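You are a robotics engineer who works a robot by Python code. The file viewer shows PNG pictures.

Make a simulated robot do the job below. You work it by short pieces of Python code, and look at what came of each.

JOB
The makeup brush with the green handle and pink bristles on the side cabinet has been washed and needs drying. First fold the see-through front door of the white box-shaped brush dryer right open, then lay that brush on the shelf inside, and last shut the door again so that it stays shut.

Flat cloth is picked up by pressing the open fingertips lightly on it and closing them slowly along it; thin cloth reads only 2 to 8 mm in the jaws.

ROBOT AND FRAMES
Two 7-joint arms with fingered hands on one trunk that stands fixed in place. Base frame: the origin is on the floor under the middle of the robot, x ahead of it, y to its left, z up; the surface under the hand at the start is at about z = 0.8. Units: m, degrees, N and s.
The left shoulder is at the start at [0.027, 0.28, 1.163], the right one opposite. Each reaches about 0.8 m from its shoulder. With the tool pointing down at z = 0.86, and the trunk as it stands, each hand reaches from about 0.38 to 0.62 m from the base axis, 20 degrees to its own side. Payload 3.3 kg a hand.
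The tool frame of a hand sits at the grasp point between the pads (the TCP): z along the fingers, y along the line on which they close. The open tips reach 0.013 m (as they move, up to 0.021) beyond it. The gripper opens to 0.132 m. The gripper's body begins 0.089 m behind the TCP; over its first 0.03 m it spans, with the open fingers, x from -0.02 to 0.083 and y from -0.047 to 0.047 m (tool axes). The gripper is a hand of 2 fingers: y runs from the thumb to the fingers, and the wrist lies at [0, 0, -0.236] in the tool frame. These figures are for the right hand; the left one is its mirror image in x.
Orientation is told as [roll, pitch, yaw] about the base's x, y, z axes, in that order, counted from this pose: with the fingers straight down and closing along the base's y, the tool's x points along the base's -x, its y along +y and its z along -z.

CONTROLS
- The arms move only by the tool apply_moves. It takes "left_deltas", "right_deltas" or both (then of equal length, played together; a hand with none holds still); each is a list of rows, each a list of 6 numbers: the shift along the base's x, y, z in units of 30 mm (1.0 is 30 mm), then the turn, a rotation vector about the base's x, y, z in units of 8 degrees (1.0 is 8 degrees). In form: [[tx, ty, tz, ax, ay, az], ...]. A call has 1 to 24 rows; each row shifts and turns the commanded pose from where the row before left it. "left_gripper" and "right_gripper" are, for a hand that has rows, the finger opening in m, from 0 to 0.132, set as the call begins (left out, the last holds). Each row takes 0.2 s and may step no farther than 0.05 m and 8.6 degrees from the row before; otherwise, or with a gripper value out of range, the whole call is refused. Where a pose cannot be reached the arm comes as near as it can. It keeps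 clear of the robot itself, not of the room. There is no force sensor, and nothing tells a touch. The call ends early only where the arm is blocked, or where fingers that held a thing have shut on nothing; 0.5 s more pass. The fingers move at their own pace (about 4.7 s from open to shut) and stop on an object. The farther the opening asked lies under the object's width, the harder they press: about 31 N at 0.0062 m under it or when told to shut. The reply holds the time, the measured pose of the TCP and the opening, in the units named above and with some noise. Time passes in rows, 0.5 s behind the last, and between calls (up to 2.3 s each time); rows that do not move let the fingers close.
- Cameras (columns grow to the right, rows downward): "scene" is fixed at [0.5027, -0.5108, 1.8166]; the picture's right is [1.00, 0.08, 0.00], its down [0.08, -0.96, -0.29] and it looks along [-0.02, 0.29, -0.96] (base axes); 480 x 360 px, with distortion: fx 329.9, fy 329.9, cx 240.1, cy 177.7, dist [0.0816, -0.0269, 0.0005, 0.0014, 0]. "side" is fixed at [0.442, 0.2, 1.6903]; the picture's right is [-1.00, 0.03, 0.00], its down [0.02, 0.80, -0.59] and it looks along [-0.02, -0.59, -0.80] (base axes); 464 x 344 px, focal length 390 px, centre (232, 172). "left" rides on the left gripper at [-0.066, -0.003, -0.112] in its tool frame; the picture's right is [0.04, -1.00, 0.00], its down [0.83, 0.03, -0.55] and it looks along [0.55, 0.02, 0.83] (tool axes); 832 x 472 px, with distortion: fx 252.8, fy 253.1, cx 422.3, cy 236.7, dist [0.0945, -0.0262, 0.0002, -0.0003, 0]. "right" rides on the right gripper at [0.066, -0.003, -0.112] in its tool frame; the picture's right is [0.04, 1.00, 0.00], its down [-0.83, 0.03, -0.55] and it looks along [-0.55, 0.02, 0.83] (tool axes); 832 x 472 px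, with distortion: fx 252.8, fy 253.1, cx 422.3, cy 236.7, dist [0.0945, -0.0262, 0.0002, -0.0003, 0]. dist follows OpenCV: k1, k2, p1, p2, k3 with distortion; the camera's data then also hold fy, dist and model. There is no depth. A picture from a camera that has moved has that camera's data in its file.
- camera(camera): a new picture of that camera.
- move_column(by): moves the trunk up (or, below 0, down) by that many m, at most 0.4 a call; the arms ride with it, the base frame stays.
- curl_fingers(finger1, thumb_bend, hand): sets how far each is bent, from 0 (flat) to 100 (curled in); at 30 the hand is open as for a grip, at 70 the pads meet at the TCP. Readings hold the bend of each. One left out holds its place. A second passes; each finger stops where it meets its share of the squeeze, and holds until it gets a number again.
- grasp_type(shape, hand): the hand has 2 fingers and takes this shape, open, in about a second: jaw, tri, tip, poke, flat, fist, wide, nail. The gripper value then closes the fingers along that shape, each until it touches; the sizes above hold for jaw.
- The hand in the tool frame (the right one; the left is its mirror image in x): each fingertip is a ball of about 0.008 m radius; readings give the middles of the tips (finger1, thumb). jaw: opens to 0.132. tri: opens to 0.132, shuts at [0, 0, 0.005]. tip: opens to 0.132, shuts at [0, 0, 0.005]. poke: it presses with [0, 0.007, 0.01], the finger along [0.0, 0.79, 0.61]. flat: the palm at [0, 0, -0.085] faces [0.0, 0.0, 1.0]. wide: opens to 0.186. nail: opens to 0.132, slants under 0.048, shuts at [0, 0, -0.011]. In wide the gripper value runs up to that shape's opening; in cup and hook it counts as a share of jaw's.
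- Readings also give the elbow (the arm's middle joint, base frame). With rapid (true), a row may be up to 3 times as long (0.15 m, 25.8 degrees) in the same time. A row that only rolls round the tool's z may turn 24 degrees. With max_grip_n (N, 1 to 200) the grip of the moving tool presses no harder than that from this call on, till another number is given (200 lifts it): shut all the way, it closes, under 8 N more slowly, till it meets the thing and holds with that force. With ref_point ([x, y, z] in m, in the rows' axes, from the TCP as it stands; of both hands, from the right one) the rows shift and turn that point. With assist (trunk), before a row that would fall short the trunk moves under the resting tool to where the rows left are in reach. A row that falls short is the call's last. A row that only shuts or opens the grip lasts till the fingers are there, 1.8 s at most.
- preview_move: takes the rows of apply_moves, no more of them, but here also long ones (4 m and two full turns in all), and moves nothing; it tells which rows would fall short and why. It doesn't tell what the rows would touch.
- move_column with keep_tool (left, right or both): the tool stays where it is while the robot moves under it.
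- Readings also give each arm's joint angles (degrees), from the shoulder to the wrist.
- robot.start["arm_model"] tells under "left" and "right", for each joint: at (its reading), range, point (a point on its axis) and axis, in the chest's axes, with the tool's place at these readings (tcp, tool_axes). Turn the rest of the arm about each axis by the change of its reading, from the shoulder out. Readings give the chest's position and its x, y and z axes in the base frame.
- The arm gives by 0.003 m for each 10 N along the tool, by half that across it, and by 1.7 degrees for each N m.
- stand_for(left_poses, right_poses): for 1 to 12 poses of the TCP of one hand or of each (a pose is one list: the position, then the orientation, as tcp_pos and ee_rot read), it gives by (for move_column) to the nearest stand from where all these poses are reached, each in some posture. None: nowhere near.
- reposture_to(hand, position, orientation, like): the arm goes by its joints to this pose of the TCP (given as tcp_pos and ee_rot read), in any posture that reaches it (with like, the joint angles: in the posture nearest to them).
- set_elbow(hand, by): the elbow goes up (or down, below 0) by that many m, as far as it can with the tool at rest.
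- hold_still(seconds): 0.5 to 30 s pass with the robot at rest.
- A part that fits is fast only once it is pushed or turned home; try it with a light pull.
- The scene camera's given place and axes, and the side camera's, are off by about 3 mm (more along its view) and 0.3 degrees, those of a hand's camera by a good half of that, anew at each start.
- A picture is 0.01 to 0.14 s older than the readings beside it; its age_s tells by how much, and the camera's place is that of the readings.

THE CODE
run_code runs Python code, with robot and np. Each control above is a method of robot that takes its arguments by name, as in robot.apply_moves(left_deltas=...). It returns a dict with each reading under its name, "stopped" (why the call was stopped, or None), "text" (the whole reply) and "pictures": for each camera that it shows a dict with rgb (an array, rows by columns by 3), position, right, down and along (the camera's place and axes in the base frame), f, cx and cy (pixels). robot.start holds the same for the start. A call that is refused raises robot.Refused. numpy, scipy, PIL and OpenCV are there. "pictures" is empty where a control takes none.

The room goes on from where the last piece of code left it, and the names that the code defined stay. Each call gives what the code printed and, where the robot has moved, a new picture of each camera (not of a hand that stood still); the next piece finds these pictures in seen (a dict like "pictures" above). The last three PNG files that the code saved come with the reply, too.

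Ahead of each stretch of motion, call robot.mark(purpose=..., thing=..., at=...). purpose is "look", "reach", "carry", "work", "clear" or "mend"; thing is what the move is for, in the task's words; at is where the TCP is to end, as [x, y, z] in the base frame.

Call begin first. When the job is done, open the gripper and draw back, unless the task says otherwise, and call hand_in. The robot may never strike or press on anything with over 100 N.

Request:
begin()

```text
The code runs in /workdir/runs/start0.
clock: 0.0
left_tcp_pos: [0.2823, -0.0314, 1.18]
left_ee_rot: [0.0, 0.1, 0.0]
left_width: 0.1316
left_shape: jaw
left_bend: [30.0, 30.0]
left_fingertips: [[-0.0005, 0.0736, 0.005], [0.0001, -0.0747, 0.0049]]
left_joint angles: [164.6, -21.5, -118.1, 66.1, -62.5, 83.5, -88.6]
left_elbow: [0.1199, 0.1473, 1.4057]
right_tcp_pos: [0.3697, -0.4185, 1.1052]
right_ee_rot: [0.0, -0.1, 0.0]
right_width: 0.1319
right_shape: jaw
right_bend: [30.0, 30.0]
right_fingertips: [[0.0001, 0.074, 0.0053], [0.0002, -0.0746, 0.0055]]
right_joint angles: [142.6, -9.9, 110.0, 88.2, 83.7, 49.6, 107.9]
right_elbow: [0.2186, -0.2581, 1.3831]
trunk travel left (down, up): [-0.445, 0.316]
chest position: [0.011, -0.0015, 1.1631]
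chest axes: [[0.9993, 0.0001, -0.038], [0.0, 1.0, 0.0017], [0.038, -0.0017, 0.9993]]
at 0 s; pictures: scene, right, left, side
```

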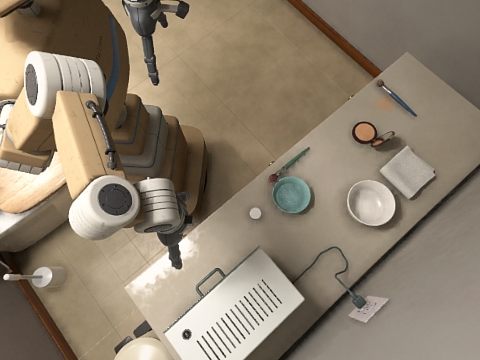

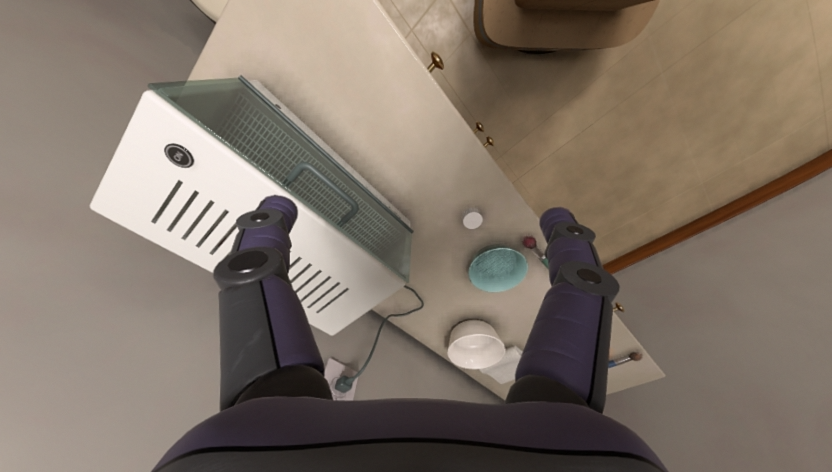

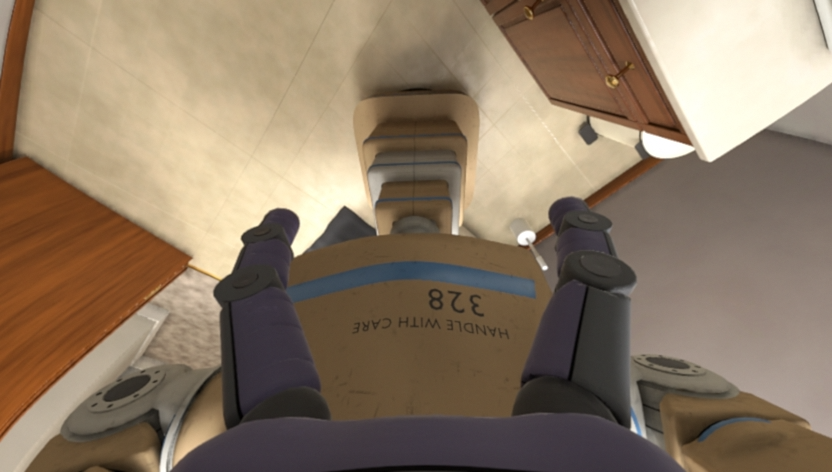

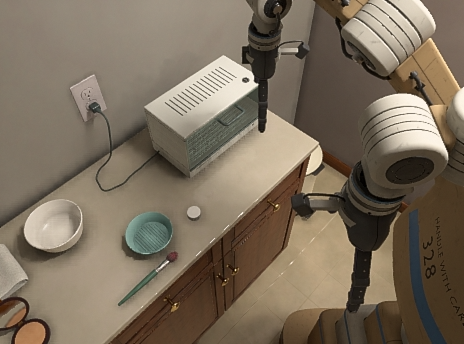

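```python
import numpy as np, cv2, json
from PIL import Image
S=robot.start
print(S.keys())
P=S['pictures']
for k,v in P.items():
    print(k,{a:(b if a!='rgb' else b.shape) for a,b in v.items()})
print(json.dumps(S['arm_model'],default=lambda x:np.array(x).tolist()))
def crop(p,x0,y0,x1,y1,s,name,grid=10):
    im=p['rgb'][y0:y1,x0:x1]
    im=cv2.resize(np.ascontiguousarray(im),None,fx=s,fy=s,interpolation=cv2.INTER_CUBIC)
    if grid:
        for x in range((x0//grid+1)*grid,x1,grid):
            X=int((x-x0+0.5)*s)
            cv2.line(im,(X,0),(X,6),(255,255,0),1)
            if x%(2*grid)==0: cv2.putText(im,str(x),(X-12,18),cv2.FONT_HERSHEY_SIMPLEX,0.4,(255,255,0),1)
        for y in range((y0//grid+1)*grid,y1,grid):
            Y=int((y-y0+0.5)*s)
            cv2.line(im,(0,Y),(6,Y),(255,255,0),1)
            if y%(2*grid)==0: cv2.putText(im,str(y),(8,Y+4),cv2.FONT_HERSHEY_SIMPLEX,0.4,(255,255,0),1)
    Image.fromarray(im).save(name)
crop(P['scene'],150,230,320,360,6,'a.png')
crop(P['side'],130,45,280,190,6,'b.png')
crop(P['right'],80,60,430,345,3,'c.png')
```

```text
dict_keys(['stopped', 'text', 'clock', 'left_tcp_pos', 'left_ee_rot', 'left_width', 'left_shape', 'left_bend', 'left_fingertips', 'left_joint angles', 'left_elbow', 'right_tcp_pos', 'right_ee_rot', 'right_width', 'right_shape', 'right_bend', 'right_fingertips', 'right_joint angles', 'right_elbow', 'trunk travel left (down, up)', 'chest position', 'chest axes', 'pictures', 'arm_model'])
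scene {'position': array([ 0.5027, -0.5108,  1.8166]), 'right': array([0.9969, 0.0788, 0.    ]), 'down': array([ 0.0755, -0.9552, -0.2863]), 'along': array([-0.0226,  0.2854, -0.9581]), 'f': 329.9, 'cx': 240.1, 'cy': 177.7, 'fy': 329.9, 'dist': array([ 0.0816, -0.0269,  0.0005,  0.0014,  0.    ]), 'model': 'radial', 'age_s': 0.107, 'rgb': (360, 480, 3)}
right {'position': array([ 0.305 , -0.422 ,  1.2162]), 'right': array([-4.100e-02,  9.992e-01,  1.000e-04]), 'down': array([0.8326, 0.0341, 0.5528]), 'along': array([ 0.5523,  0.0227, -0.8333]), 'f': 252.8, 'cx': 422.3, 'cy': 236.7, 'fy': 253.1, 'dist': array([ 0.0945, -0.0262,  0.0002, -0.0003,  0.    ]), 'model': 'radial', 'age_s': 0.131, 'rgb': (472, 832, 3)}
left {'position': array([ 0.3486, -0.0347,  1.2927]), 'right': array([-4.180e-02, -9.992e-01, -6.000e-04]), 'down': array([-0.8324,  0.0345,  0.553 ]), 'along': array([-0.5525,  0.0236, -0.8332]), 'f': 252.8, 'cx': 422.3, 'cy': 236.7, 'fy': 253.1, 'dist': array([ 0.0945, -0.0262,  0.0002, -0.0003,  0.    ]), 'model': 'radial', 'age_s': 0.107, 'rgb': (472, 832, 3)}
side {'position': array([0.442 , 0.2   , 1.6903]), 'right': array([-0.9996,  0.0286,  0.    ]), 'down': array([ 0.023 ,  0.8046, -0.5934]), 'along': array([-0.017 , -0.5932, -0.8049]), 'f': 390.4, 'cx': 232.0, 'cy': 172.0, 'age_s': 0.123, 'rgb': (344, 464, 3)}
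{"left": {"at": [164.56, -21.51, -118.13, 66.08, -62.54, 83.47, -88.56], "range": [[-66.0, 170.0], [-23.0, 147.0], [-147.0, 147.0], [2.0, 144.0], [-84.0, 84.0], [-115.0, 115.0], [-172.0, 172.0]], "point": [[0.0165, 0.2161, 0.0005], [0.0165, 0.2822, 0.0004], [0.0379, 0.2503, 0.0788], [0.0983, 0.1526, 0.2496], [0.187, -0.0254, 0.2712], [0.2575, -0.0272, 0.266], [0.2597, -0.0273, 0.211]], "axis": [[-0.0001, -1.0, 0.0017], [-0.9647, 0.0005, 0.2634], [-0.245, 0.3652, -0.8981], [0.8963, 0.4385, -0.0662], [-0.0741, 0.0009, -0.9972], [0.0253, 0.9997, -0.001], [-0.0398, 0.002, 0.9992]], "slides": [false, false, false, false, false, false, false], "tcp": [0.2669, -0.0277, 0.0298], "tool_axes": [[-0.9992, 0.0002, -0.0398], [0.0002, 1.0, -0.002], [0.0398, -0.002, -0.9992]]}, "right": {"at": [142.56, -9.85, 109.97, 88.16, 83.73, 49.64, 107.95], "range": [[-66.0, 170.0], [-23.0, 147.0], [-147.0, 147.0], [2.0, 144.0], [-84.0, 84.0], [-115.0, 115.0], [-172.0, 172.0]], "point": [[0.0164, -0.2122, 0.0012], [0.0164, -0.2783, 0.0013], [0.0686, -0.2632, 0.0698], [0.2006, -0.2543, 0.2274], [0.294, -0.4308, 0.2393], [0.3471, -0.4143, 0.1956], [0.3494, -0.4145, 0.1406]], "axis": [[-0.0001, -1.0, 0.0017], [0.7958, -0.0011, -0.6055], [0.5966, 0.1724, 0.7838], [0.7126, 0.3354, -0.6162], [0.5845, 0.202, 0.7859], [-0.3079, 0.9513, -0.0156], [0.0408, -0.0031, -0.9992]], "slides": [false, false, false, false, false, false, false], "tcp": [0.3568, -0.415, -0.0406], "tool_axes": [[-0.9992, -0.0001, -0.0408], [0.0, 1.0, -0.0031], [0.0408, -0.0031, -0.9992]]}}
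at 0 s; pictures: a.png, b.png, c.png
```

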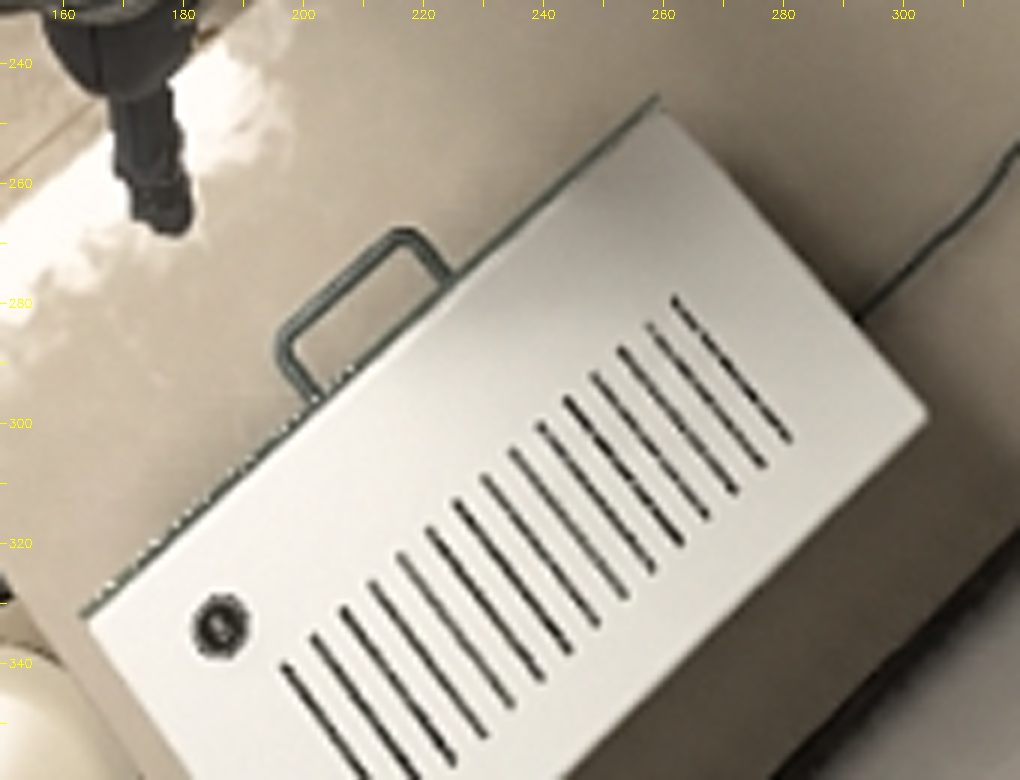

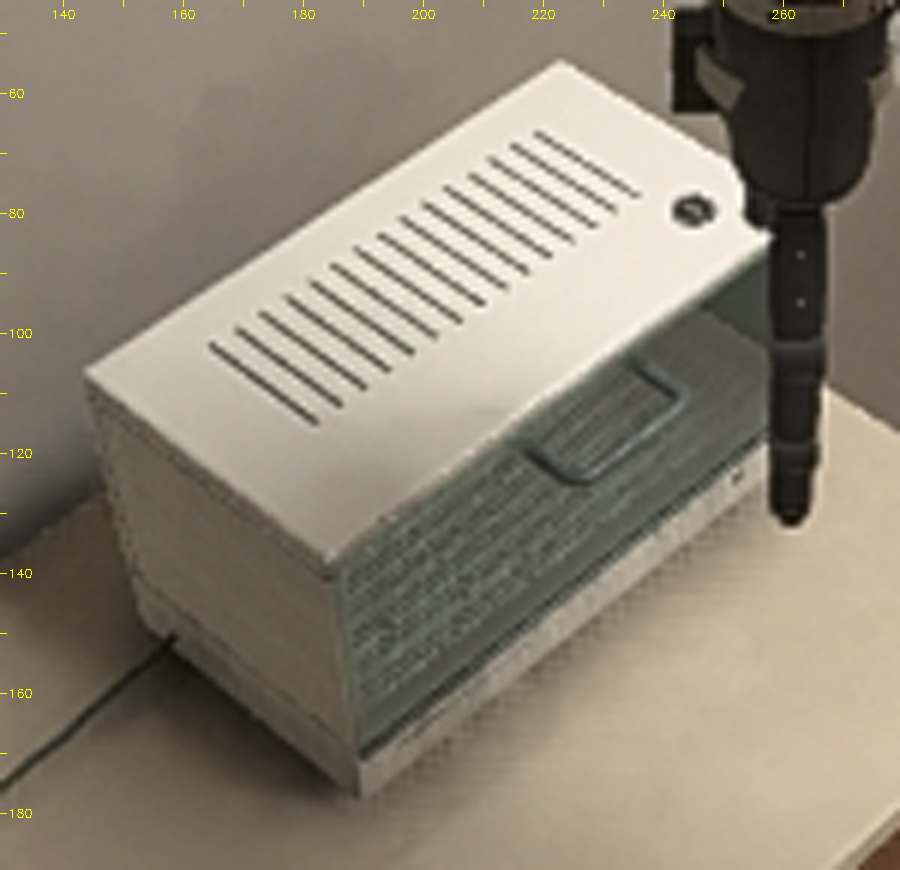

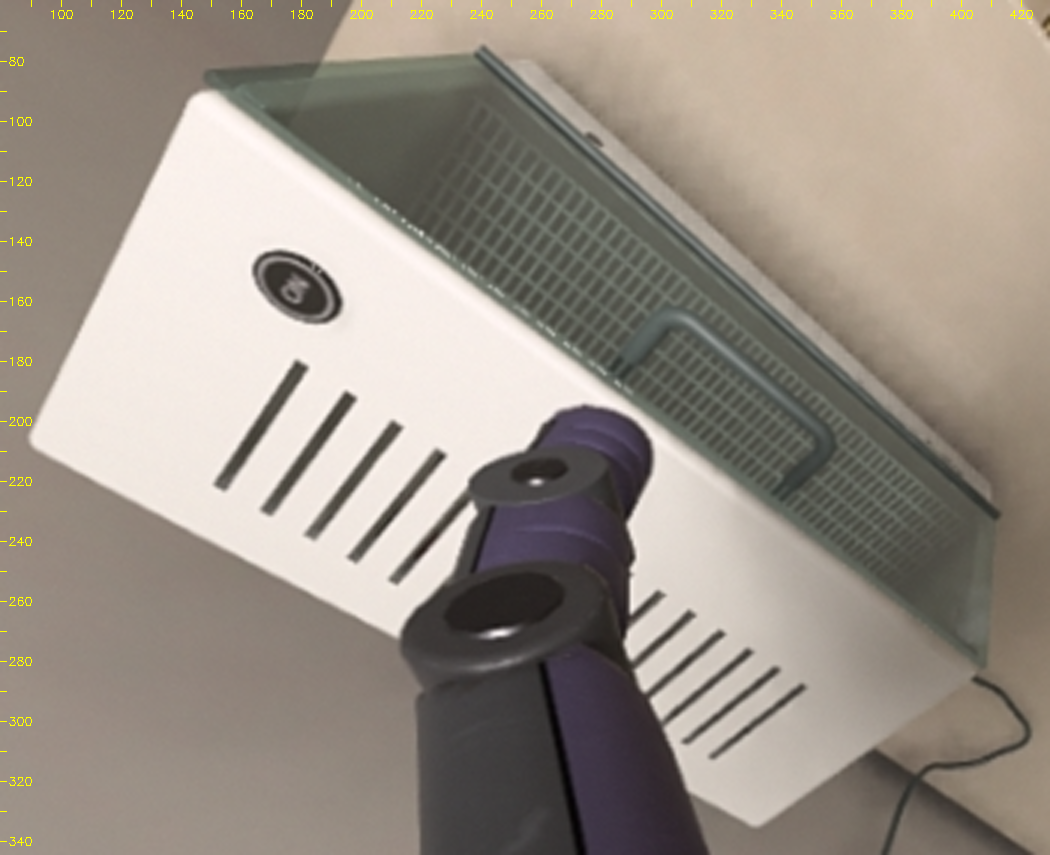

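```python
from scipy.spatial.transform import Rotation as Rot
from scipy.optimize import least_squares
np.set_printoptions(precision=4,suppress=True,linewidth=150)
def Kd(p):
    K=np.array([[p['f'],0,p['cx']],[0,p.get('fy',p['f']),p['cy']],[0,0,1.]])
    return K,np.array(p.get('dist',np.zeros(5)),float)
def ray(p,uv):
    K,d=Kd(p)
    n=cv2.undistortPointsIter(np.array([[uv]],float),K,d,None,None,(3,100,1e-9))[0,0]
    v=n[0]*p['right']+n[1]*p['down']+p['along']
    return np.array(p['position']),v/np.linalg.norm(v)
def proj(p,X):
    K,d=Kd(p)
    X=np.atleast_2d(X)-p['position']
    Rm=np.array([p['right'],p['down'],p['along']])
    c=X@Rm.T
    return cv2.projectPoints(c,np.zeros(3),np.zeros(3),K,d)[0][:,0]
def tri(obs):
    A=np.zeros((3,3));b=np.zeros(3)
    for p,uv in obs:
        o,v=ray(p,uv);M=np.eye(3)-np.outer(v,v);A+=M;b+=M@o
    X=np.linalg.solve(A,b)
    r=least_squares(lambda X:np.concatenate([proj(p,X)[0]-uv for p,uv in obs]),X)
    return r.x,r.fun.round(1)
def onz(p,uv,z):
    o,v=ray(p,uv);return o+v*(z-o[2])/v[2]
sc,sd,rt=P['scene'],P['side'],P['right']
A=lambda x,y:(150+x/6-.5,230+y/6-.5)
B=lambda x,y:(130+x/6-.5,45+y/6-.5)
C=lambda x,y:(80+x/3-.5,60+y/3-.5)
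pts={
'top back +':[(sc,A(930,414)),(sd,B(84,372)),(rt,C(757,828))],
'top front +':[(sc,A(662,105)),(sd,B(330,566))],
'door top +':[(sc,A(657,97)),(sd,B(338,570)),(rt,C(985,665))],
'door top -':[(sc,A(82,612)),(rt,C(207,75))],
'top back -':[(sd,B(560,58)),(rt,C(28,440))],
'button':[(sc,A(221,626)),(sd,B(693,211)),(rt,C(297,287))],
'hinge +':[(sd,B(361,757)),(rt,C(998,516))],
'handle corner +':[(sc,A(405,233)),(sd,B(577,479)),(rt,C(830,440))],
'handle corner -':[(sc,A(281,345)),(sd,B(685,398)),(rt,C(672,315))],
'handle base +':[(sd,B(528,453)),(rt,C(782,492))],
'handle base -':[(sd,B(635,364)),(rt,C(622,366))],
'slot end +f':[(sc,A(674,297)),(sd,B(318,424)),(rt,C(804,686))],
'slot end +b':[(sc,A(790,442)),(sd,B(211,343)),(rt,C(711,758))],
'cap':[(sc,(255.3,213)),(sd,(193.5,211)),(rt,(472.5,219.5))],
}
T={}
for k,o in pts.items():
    T[k],e=tri(o);print(k,T[k],e)
crop(sc,240,135,330,230,10,'a.png')
crop(sd,105,195,215,315,8,'b.png')
crop(rt,450,190,580,300,8,'c.png')
```

```text
top back + [ 0.6556 -0.5467  0.9699] [-1.6  0.1 -1.5  1.  -0.4  0.3]
top front + [ 0.5433 -0.4359  0.9685] [-1.3  0.  -1.2  0.1]
door top + [ 0.5401 -0.4319  0.9692] [-1.6 -0.4 -1.4  0.4 -0.4  0.1]
door top - [ 0.3336 -0.6434  0.9631] [ 0.3 -0.1 -0.  -0.1]
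top back - [ 0.4417 -0.743   0.9767] [-0.   2.4 -0.5  0.3]
button [ 0.3877 -0.6415  0.9705] [-0.2 -1.  -2.1  1.5 -0.6 -0.2]
hinge + [ 0.5387 -0.4296  0.8477] [-0.3 -0.3  0.1 -0.2]
handle corner + [ 0.4406 -0.493   0.9535] [-1.  -0.8 -0.8  0.9 -0.6  0.2]
handle corner - [ 0.3947 -0.5401  0.9549] [-0.9 -1.  -1.8  0.5 -0.5 -0.2]
handle base + [ 0.4613 -0.5117  0.9574] [-0.8 -1.   0.3 -0.5]
handle base - [ 0.4115 -0.5576  0.9611] [-0. -0.  0. -0.]
slot end +f [ 0.5519 -0.5109  0.9728] [-1.5 -0.2 -1.4  0.6 -0.3  0.1]
slot end +b [ 0.6012 -0.5602  0.9715] [-1.3 -0.6 -1.4  1.3 -0.9  0.3]
cap [ 0.5299 -0.3217  0.8152] [-1.5 -0.  -1.1  0.2 -0.1  0.1]
at 0 s; pictures: a.png, b.png, c.png
```

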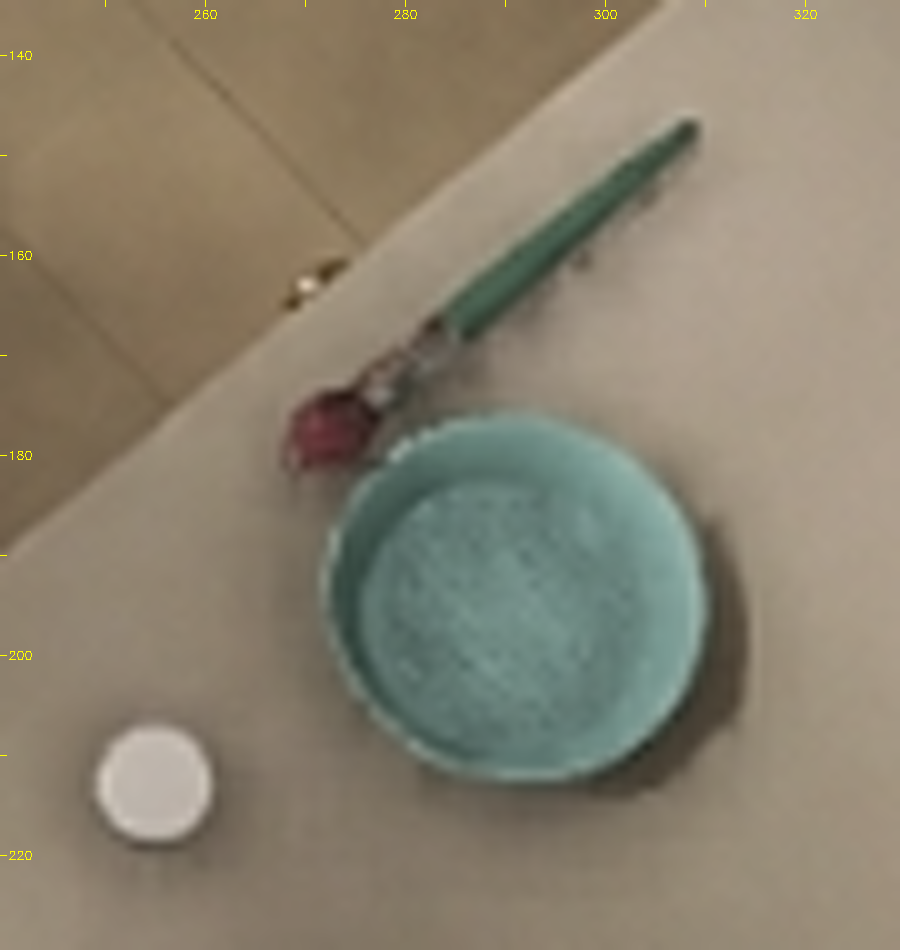

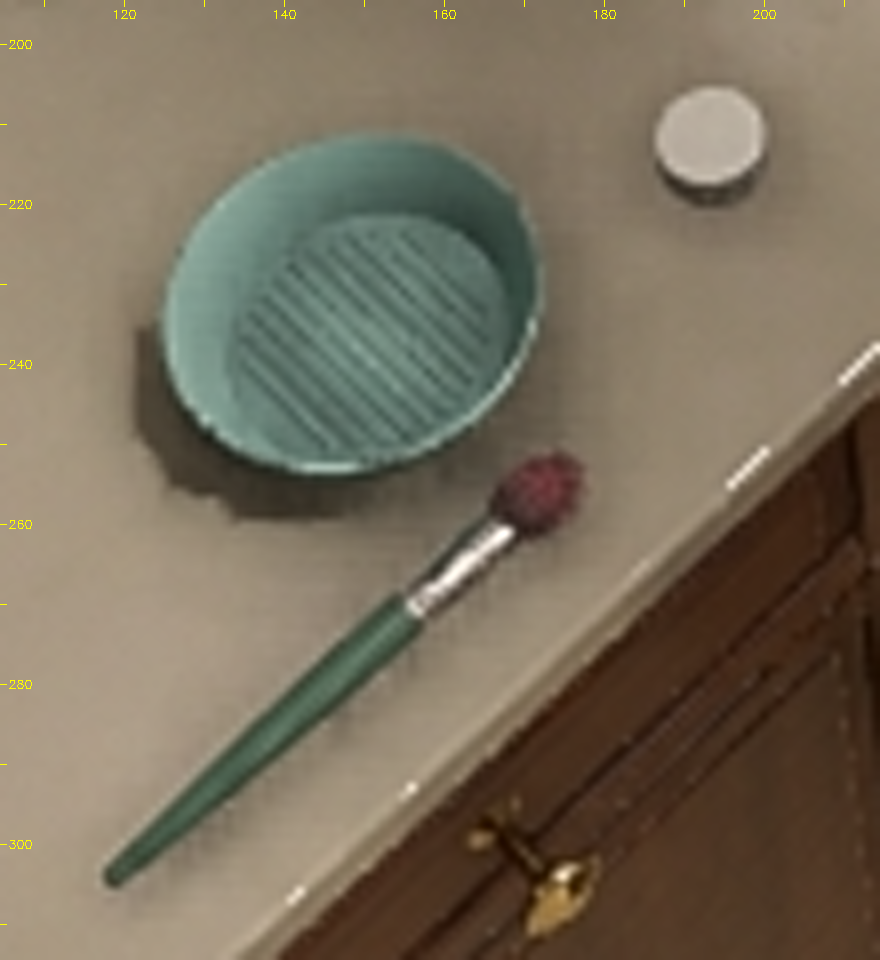

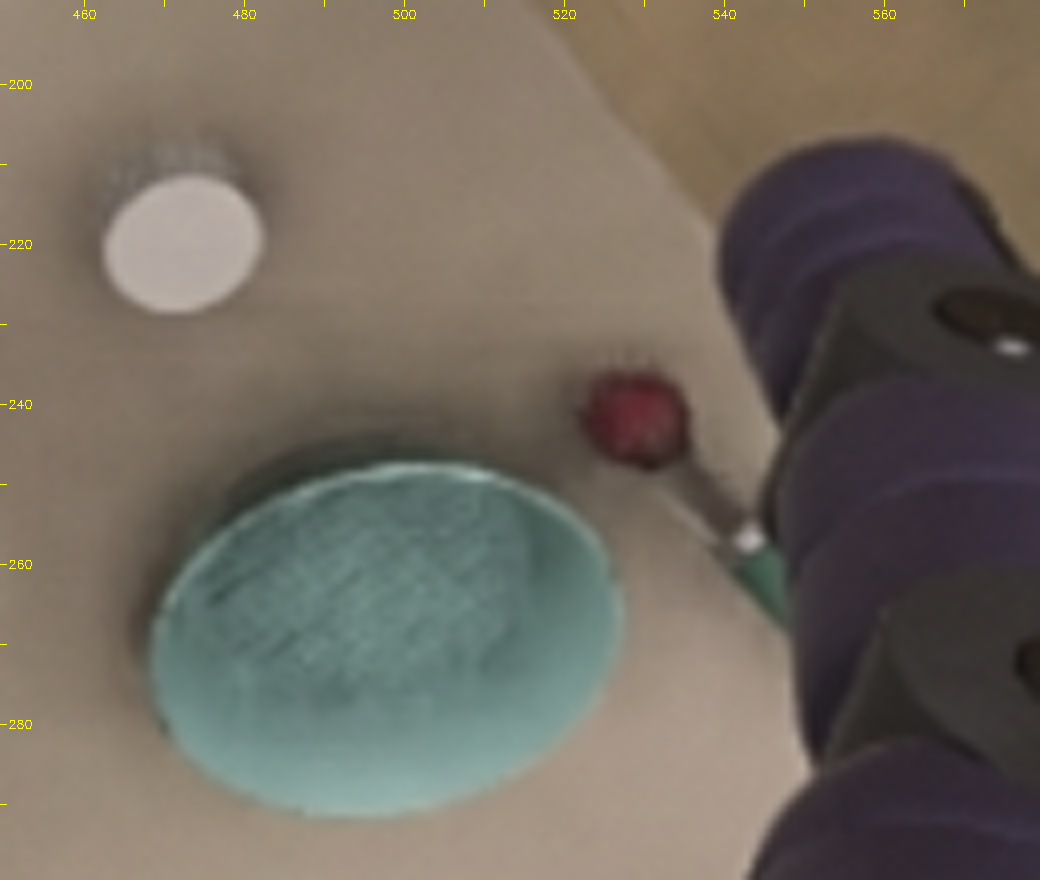

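```python
A2=lambda x,y:(240+x/10-.5,135+y/10-.5)
B2=lambda x,y:(105+x/8-.5,195+y/8-.5)
C2=lambda x,y:(450+x/8-.5,190+y/8-.5)
pts['cap']=[(sc,A2(155,783)),(sd,B2(711,134)),(rt,C2(183,243))]
pts['bristle']=[(sc,A2(330,430)),(sd,B2(540,491)),(rt,C2(636,418))]
pts['ferrule/handle']=[(sc,A2(452,325)),(sd,B2(408,608)),(rt,C2(748,556))]
pts['handle end']=[(sc,A2(692,127)),(sd,B2(112,880))]
del pts['top back -']
cams=[sc,sd,rt]
def adj(p,x):
    q=dict(p);Rr=Rot.from_rotvec(x[3:]).as_matrix()
    q['position']=p['position']+x[:3]
    M=np.array([p['right'],p['down'],p['along']]).T
    U,_,Vt=np.linalg.svd(M);M=Rr@U@Vt
    q['right'],q['down'],q['along']=M.T
    return q
names=list(pts)
def idx(p): return [i for i,c in enumerate(cams) if c is p][0]
def res(x):
    cs=[adj(c,x[6*i:6*i+6]) for i,c in enumerate(cams)]
    r=[]
    for i,s in enumerate([1,1,.6]):
        r+=list(x[6*i:6*i+3]/(0.0025*s));r+=list(x[6*i+3:6*i+6]/np.radians(.25*s))
    for j,n in enumerate(names):
        X=x[18+3*j:21+3*j]
        for p,uv in pts[n]: r+=list((proj(cs[idx(p)],X)[0]-uv)/0.4)
    return np.array(r)
x0=np.concatenate([np.zeros(18)]+[tri(pts[n])[0] for n in names])
r=least_squares(res,x0,x_scale=0.001)
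print(r.cost,r.x[:18].reshape(3,6))
camx=r.x[:18].reshape(3,6)
sc2,sd2,rt2=[adj(c,camx[i]) for i,c in enumerate(cams)]
for j,n in enumerate(names):
    T[n]=r.x[18+3*j:21+3*j];print(n,T[n])
print('hinge -',onz(rt2,C(478,49),T['hinge +'][2]))
print('door top -',onz(rt2,C(207,75),T['door top +'][2]),onz(sc2,A(82,612),T['door top +'][2]))
print('bottom corner',onz(sd2,B(358,797),.8),onz(sd2,B(358,797),.81),onz(sd2,B(358,797),.82))
for z in (.79,.8,.81):
    print(z,'edge',onz(sc2,A2(660,0),z),onz(sc2,A2(0,550),z),onz(sc2,(124,288),z),onz(sd2,(319,143),z),onz(rt2,C2(520,0),z),onz(rt2,C2(715,225),z))
crop(sc,100,200,260,360,6,'a.png')
crop(sd,180,90,340,250,6,'b.png')
crop(rt,200,60,430,300,4,'c.png')
```

```text
11.87309327797583 [[-0.0003 -0.0001 -0.0011 -0.0003 -0.0002 -0.0022]
 [ 0.0021  0.0008 -0.0003  0.003  -0.0033  0.0027]
 [-0.0006 -0.0003  0.0005 -0.0005  0.0001  0.0011]]
top back + [ 0.6591 -0.5475  0.9671]
top front + [ 0.5468 -0.4356  0.9636]
door top + [ 0.5438 -0.432   0.9648]
door top - [ 0.3332 -0.6431  0.9644]
button [ 0.3882 -0.6436  0.9686]
hinge + [ 0.545  -0.4304  0.8382]
handle corner + [ 0.4433 -0.4946  0.9476]
handle corner - [ 0.3963 -0.5427  0.9493]
handle base + [ 0.4675 -0.5159  0.9467]
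handle base - [ 0.4172 -0.5658  0.9469]
slot end +f [ 0.5553 -0.5119  0.969 ]
slot end +b [ 0.6044 -0.5613  0.9686]
cap [ 0.5338 -0.3203  0.8087]
bristle [ 0.5828 -0.2005  0.8011]
ferrule/handle [ 0.6201 -0.1634  0.805 ]
handle end [ 0.6967 -0.0865  0.7992]
hinge - [ 0.331  -0.6439  0.8382]
door top - [ 0.3331 -0.6428  0.9648] [ 0.3332 -0.6431  0.9648]
bottom corner [ 0.5504 -0.4359  0.8   ] [ 0.5492 -0.4287  0.81  ] [ 0.548  -0.4216  0.82  ]
0.79 edge [ 0.6865 -0.0378  0.79  ] [ 0.4802 -0.2452  0.79  ] [ 0.1681 -0.5649  0.79  ] [ 0.1645 -0.5594  0.79  ] [ 0.4795 -0.2509  0.79  ] [ 0.5344 -0.1916  0.79  ]
0.8 edge [ 0.6847 -0.0424  0.8   ] [ 0.4804 -0.2478  0.8   ] [ 0.1713 -0.5644  0.8   ] [ 0.1676 -0.5509  0.8   ] [ 0.4754 -0.2549  0.8   ] [ 0.529 -0.197  0.8  ]
0.81 edge [ 0.6829 -0.047   0.81  ] [ 0.4807 -0.2504  0.81  ] [ 0.1746 -0.5639  0.81  ] [ 0.1707 -0.5425  0.81  ] [ 0.4713 -0.2589  0.81  ] [ 0.5236 -0.2024  0.81  ]
at 0 s; pictures: a.png, b.png, c.png
```

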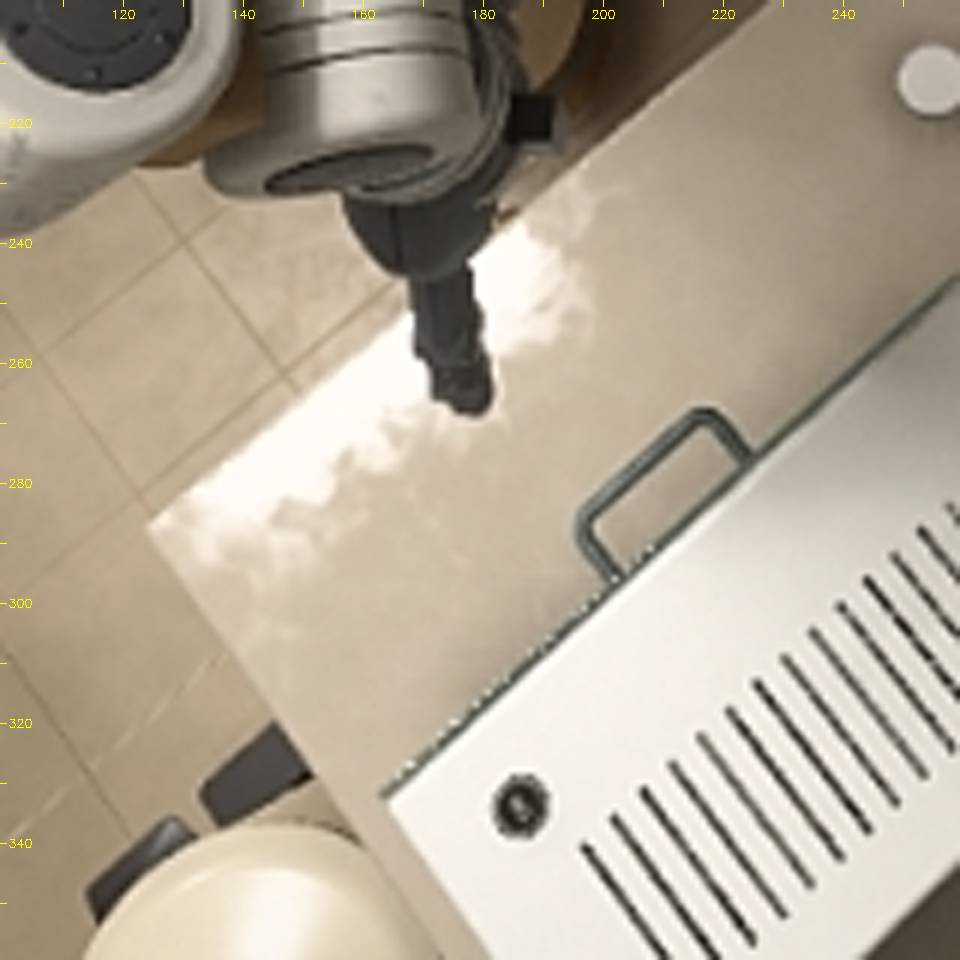

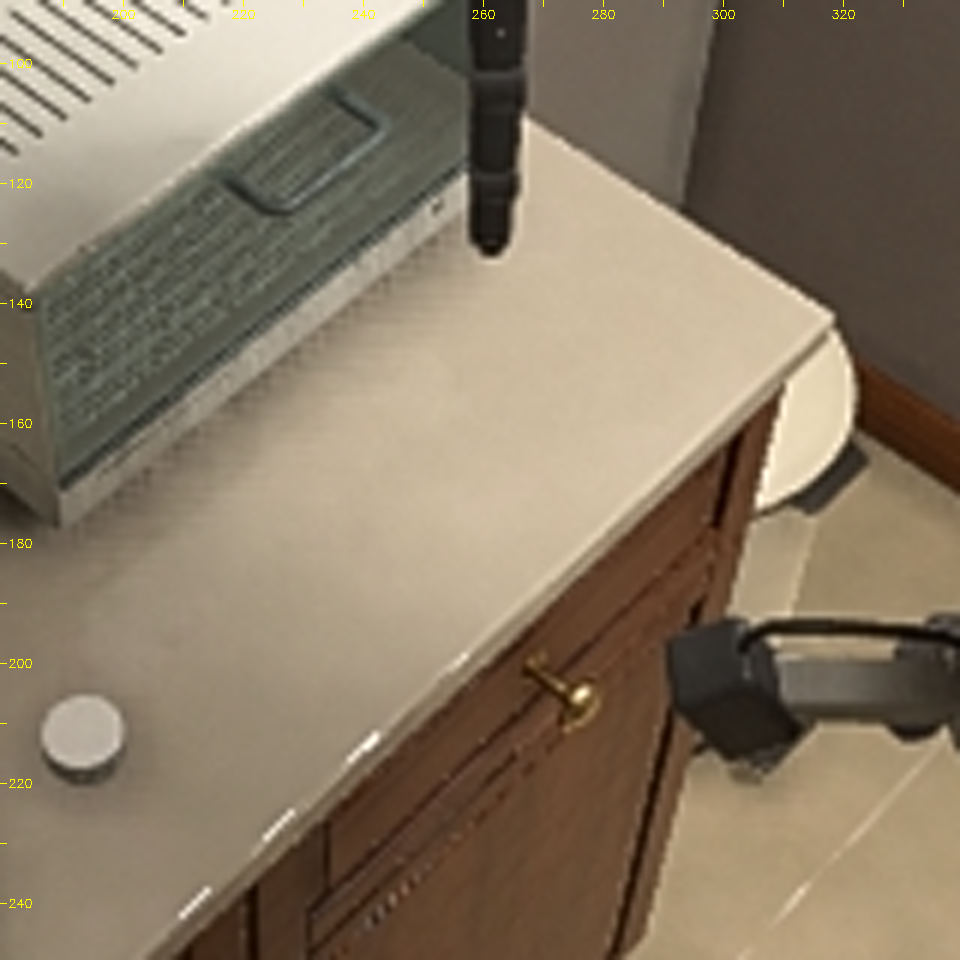

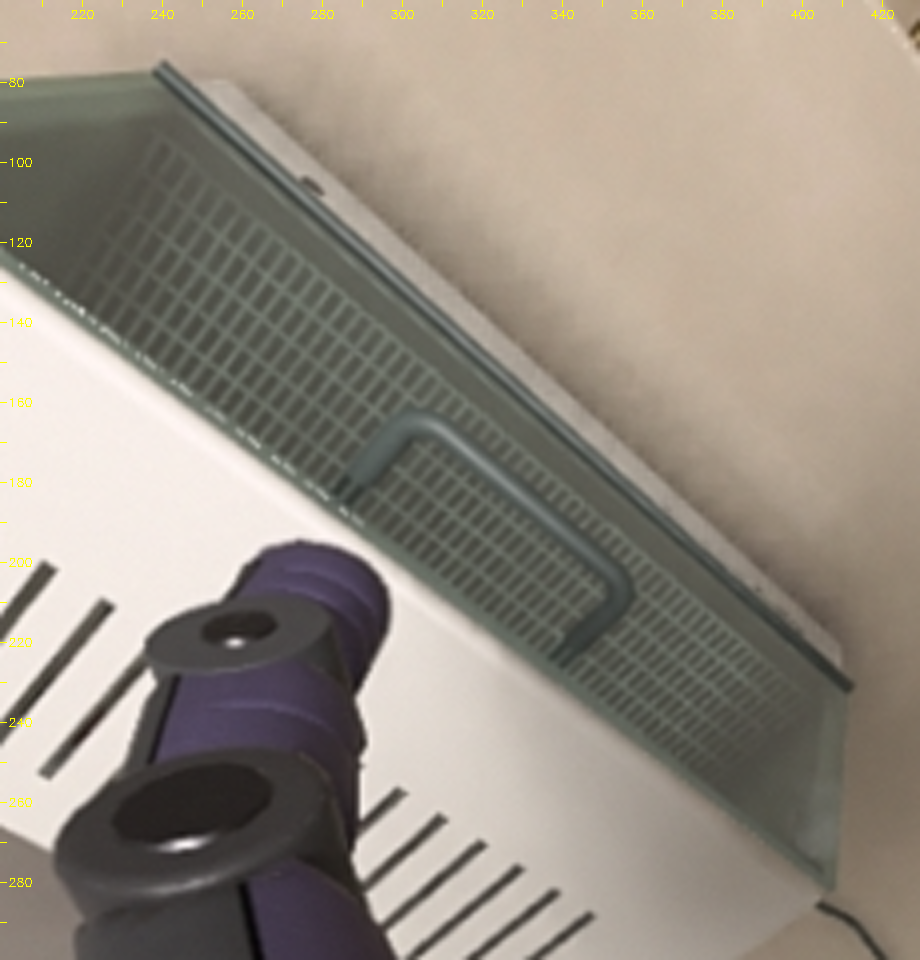

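```python
U=np.array([1,1,0])/2**.5;N=np.array([-1,1,0])/2**.5;Z=np.array([0,0,1.])
O=np.array([0.4382,-0.5373,0.])
def tob(X): X=np.array(X)-O; return np.stack([X@U,X@N,X@Z],-1)
def frb(u,n,z): return O+u*U+n*N+z*Z
for k in T: print(k,tob(T[k]))
def onplane(p,uv,ax,val):
    o,v=ray(p,uv);return o+v*(val-(o-O)@ax)/(v@ax)
D=lambda x,y:(200+x/4-.5,60+y/4-.5)
for u in (-.145,-.14,-.135,-.13):
    print(u,tob(onplane(rt2,D(163,132),U,u)),tob(onplane(rt2,D(800,590),U,-u)),tob(onplane(rt2,D(700,772),U,-u)),tob(onplane(sd2,B(705,310),U,u)))
for z in (.84,.85,.86,.87,.88):
    print(z,tob(onz(rt2,D(163,132),z)),tob(onz(rt2,D(500,410),z)),tob(onz(sd2,B(380,695),z)))
def Rtool(zdir,ydir):
    z=np.array(zdir,float);z/=np.linalg.norm(z);y=np.array(ydir,float);y-=z*(y@z);y/=np.linalg.norm(y)
    return np.array([np.cross(y,z),y,z]).T
R0=np.diag([-1.,1,-1])
def rpy(Rm): return Rot.from_matrix(Rm@R0.T).as_euler('xyz',degrees=True)
def Rof(e): return Rot.from_euler('xyz',e,degrees=True).as_matrix()@R0
def Rhook(al):
    a=np.radians(al);return Rtool(-(np.cos(a)*N+np.sin(a)*Z),-U)
print(Rhook(75),rpy(Rhook(75)))
def pose(p,Rm): return list(map(float,p))+list(map(float,rpy(Rm)))
g=np.array([0.632,-0.151,0.805])
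for be in (0,10,20,30,40):
    b=np.radians(be)
    for s in (1,-1):
        Rm=Rtool(np.sin(b)*U-np.cos(b)*Z,s*N)
        print(be,s,robot.stand_for(right_poses=[pose(g,Rm)])['text'])
print(robot.stand_for(right_poses=[pose(frb(0,.015,.945),Rhook(75)),pose(frb(0,.09,.9),Rhook(45)),pose(frb(0,.11,.825),Rhook(10)),pose(frb(0,.16,.835),Rhook(10))])['text'])
crop(sd,280,150,420,325,5,'a.png')
crop(sc,110,0,210,100,8,'b.png')
crop(sd,225,0,325,140,7,'c.png')
```

```text
top back + [ 0.149  -0.1634  0.9671]
top front + [ 0.1487 -0.0049  0.9636]
door top + [ 0.1491 -0.0003  0.9648]
door top - [-0.1491 -0.0005  0.9644]
top back - [-0.143  -0.1479  0.9767]
button [-0.1105 -0.0398  0.9686]
hinge + [0.1512 0.0001 0.8382]
handle corner + [0.0338 0.0266 0.9476]
handle corner - [-0.0334  0.0258  0.9493]
handle base + [ 0.0359 -0.0056  0.9467]
handle base - [-0.035  -0.0053  0.9469]
slot end +f [ 0.1007 -0.0649  0.969 ]
slot end +b [ 0.1005 -0.1345  0.9686]
cap [0.2211 0.0858 0.8087]
bristle [0.3404 0.1359 0.8011]
ferrule/handle [0.393  0.1358 0.805 ]
handle end [0.5016 0.1359 0.7992]
-0.145 [-0.145  -0.0194  0.8302] [ 0.145  -0.0405  0.6976] [ 0.145  -0.0974  0.8182] [-0.145  -0.0604  0.871 ]
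-0.14 [-0.14   -0.012   0.8448] [ 0.14   -0.0336  0.714 ] [ 0.14   -0.0887  0.8307] [-0.14   -0.0561  0.8771]
-0.135 [-0.135  -0.0046  0.8595] [ 0.135  -0.0268  0.7304] [ 0.135  -0.0801  0.8433] [-0.135  -0.0518  0.8832]
-0.13 [-0.13    0.0028  0.8742] [ 0.13   -0.02    0.7468] [ 0.13   -0.0715  0.8559] [-0.13   -0.0475  0.8893]
0.84 [-0.1416 -0.0144  0.84  ] [-0.0237 -0.01    0.84  ] [ 0.1218 -0.019   0.84  ]
0.85 [-0.1382 -0.0094  0.85  ] [-0.0234 -0.005   0.85  ] [ 0.1265 -0.0127  0.85  ]
0.86 [-0.1348 -0.0043  0.86  ] [-0.0232 -0.0001  0.86  ] [ 0.1313 -0.0064  0.86  ]
0.87 [-0.1314  0.0007  0.87  ] [-0.0229  0.0048  0.87  ] [ 0.136  -0.0001  0.87  ]
0.88 [-0.128   0.0058  0.88  ] [-0.0226  0.0098  0.88  ] [0.1408 0.0062 0.88  ]
[[ 0.683  -0.7071  0.183 ]
 [-0.683  -0.7071 -0.183 ]
 [ 0.2588  0.     -0.9659]] [  0.  15. 135.]
0 1 by: None
0 -1 by: None
10 1 by: None
10 -1 by: None
20 1 by: -0.2
20 -1 by: -0.2
30 1 by: -0.2
30 -1 by: -0.2
40 1 by: -0.2
40 -1 by: -0.2
by: 0.0
at 0 s; pictures: scene, side, a.png, b.png, c.png
```

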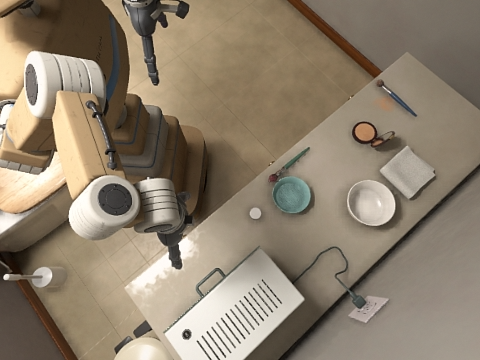

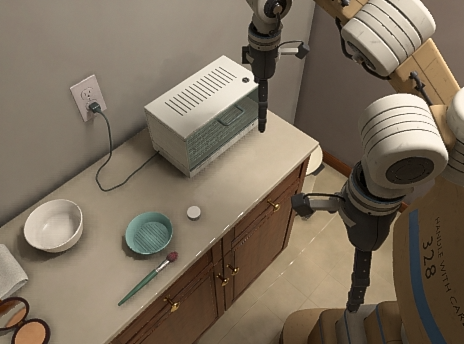

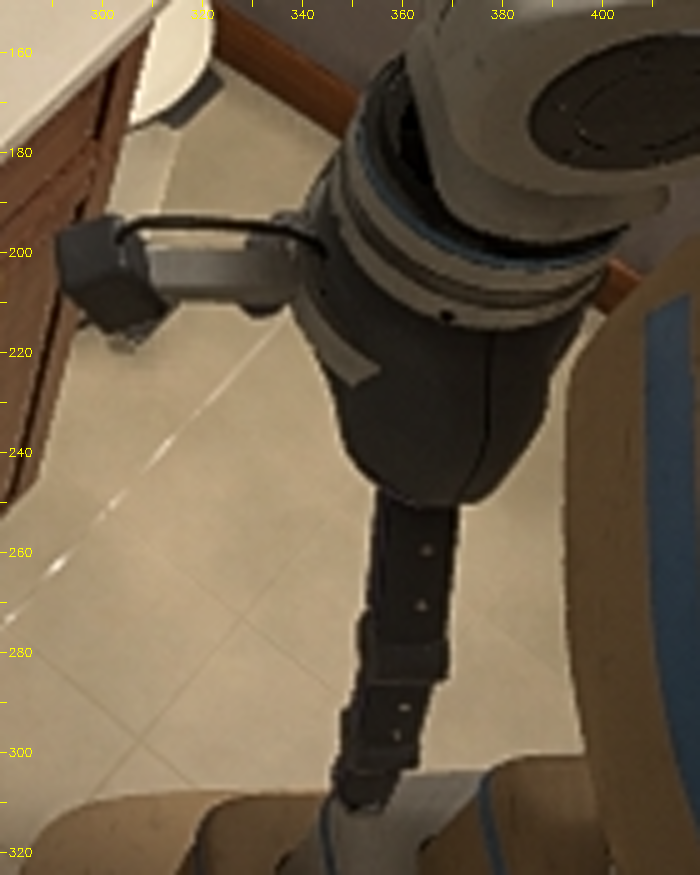

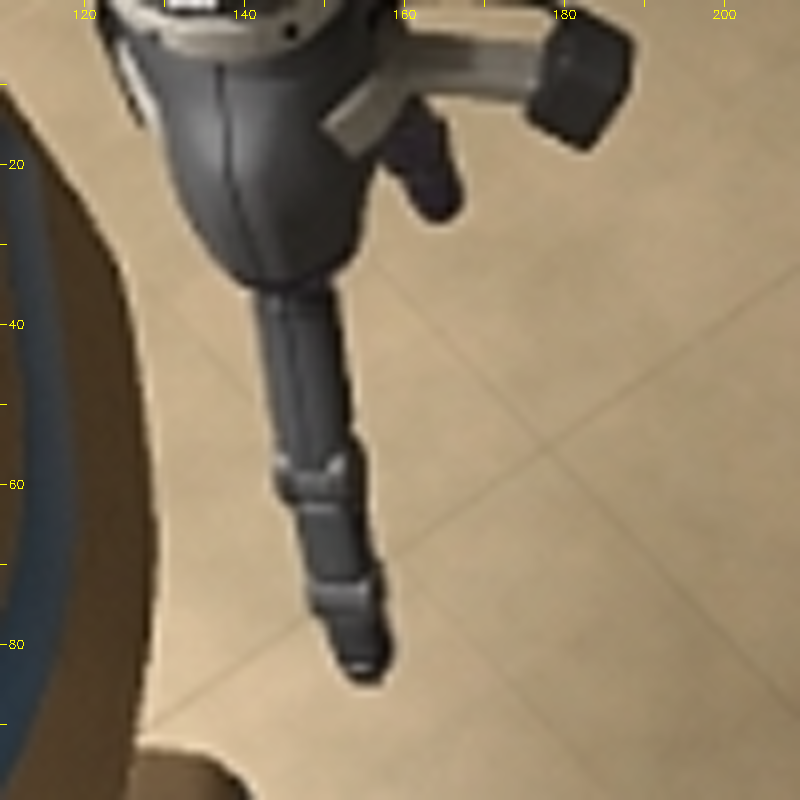

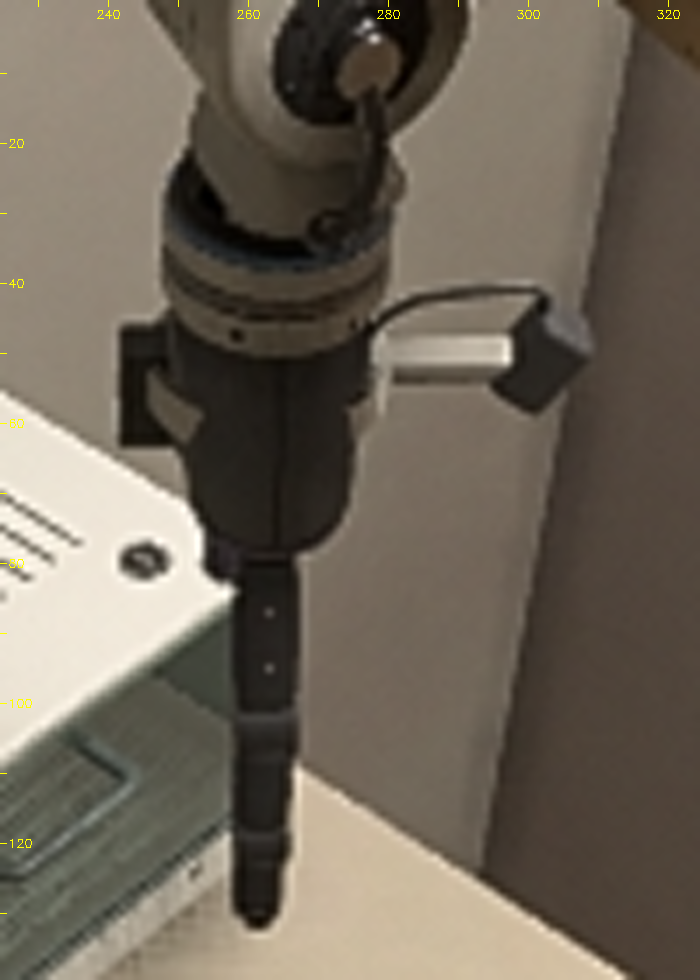

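```python
rimobs=[(sc2,[A2(*p) for p in [(510,413),(325,580),(707,600),(535,780),(395,455),(660,485),(650,740),(385,720)]]),
(sd2,[B2(*p) for p in [(385,133),(163,320),(542,275),(330,472),(230,188),(480,160),(480,405),(205,425)]]),
(rt2,[C2(*p) for p in [(420,463),(152,650),(622,625),(350,815),(230,530),(570,520),(550,745),(195,760)]])]
def fr(x):
    r=[]
    for p,l in rimobs:
        for uv in l:
            q=tob(onz(p,uv,x[2]));r.append(np.hypot(*(q[:2]-x[:2]))-x[3])
    return r
r=least_squares(fr,[.34,.06,.83,.057]);print('bowl',r.x,np.abs(r.fun).max());bowl=r.x
AM=S['arm_model']['right']
def fk(q,st=S,am=AM):
    pts_=np.array(am['point']);ax=np.array(am['axis']);ax/=np.linalg.norm(ax,axis=1)[:,None]
    Rc=np.eye(3);t=np.zeros(3);js=[]
    for i in range(7):
        js.append(Rc@pts_[i]+t)
        Ri=Rot.from_rotvec(ax[i]*np.radians(q[i]-am['at'][i])).as_matrix()
        t=t+Rc@(pts_[i]-Ri@pts_[i]);Rc=Rc@Ri
    Cx=np.array(st['chest axes']).T;cp=np.array(st['chest position'])
    return cp+Cx@(Rc@am['tcp']+t),Cx@Rc@np.array(am['tool_axes']).T,cp+np.array(js)@Cx.T
print(fk(S['right_joint angles']))
def Rpick(be,ga,s=1):
    b=np.radians(be);c=np.radians(ga)
    dn=-(np.cos(c)*Z+np.sin(c)*N);y=np.cos(c)*N-np.sin(c)*Z
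    return Rtool(np.sin(b)*U+np.cos(b)*dn,s*y)
g=frb(.418,.136,.805)
for ga in (0,10,20):
    print(ga,[(be,robot.stand_for(right_poses=[pose(g,Rpick(be,ga))])['text']) for be in (5,10,15,20,25,30,40,50,60)])
print('left',[(ga,robot.stand_for(left_poses=[pose(g,Rpick(0,ga))])['text']) for ga in (0,15,30,45)])
```

```text
bowl [0.342  0.0552 0.8244 0.058 ] 0.0016315394703740743
(array([ 0.3662, -0.4161,  1.1084]), array([[-1.    , -0.0011,  0.0039],
       [-0.0011,  1.    , -0.0014],
       [-0.0039, -0.0014, -1.0001]]), array([[ 0.0274, -0.2137,  1.1633],
       [ 0.0274, -0.2798,  1.1633],
       [ 0.0821, -0.2647,  1.2298],
       [ 0.2199, -0.2559,  1.3824],
       [ 0.3138, -0.4324,  1.3904],
       [ 0.3652, -0.4158,  1.3448],
       [ 0.3655, -0.4159,  1.2898]]))
0 [(5, 'by: None'), (10, 'by: None'), (15, 'by: None'), (20, 'by: None'), (25, 'by: -0.2'), (30, 'by: -0.2'), (40, 'by: -0.2'), (50, 'by: -0.3'), (60, 'by: -0.2')]
10 [(5, 'by: None'), (10, 'by: None'), (15, 'by: -0.2'), (20, 'by: -0.2'), (25, 'by: -0.2'), (30, 'by: -0.2'), (40, 'by: -0.2'), (50, 'by: -0.2'), (60, 'by: -0.2')]
20 [(5, 'by: None'), (10, 'by: -0.2'), (15, 'by: -0.2'), (20, 'by: -0.2'), (25, 'by: -0.2'), (30, 'by: -0.2'), (40, 'by: -0.2'), (50, 'by: -0.1'), (60, 'by: -0.1')]
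left [(0, 'by: None'), (15, 'by: None'), (30, 'by: None'), (45, 'by: None')]
at 0 s; pictures: scene, side
```

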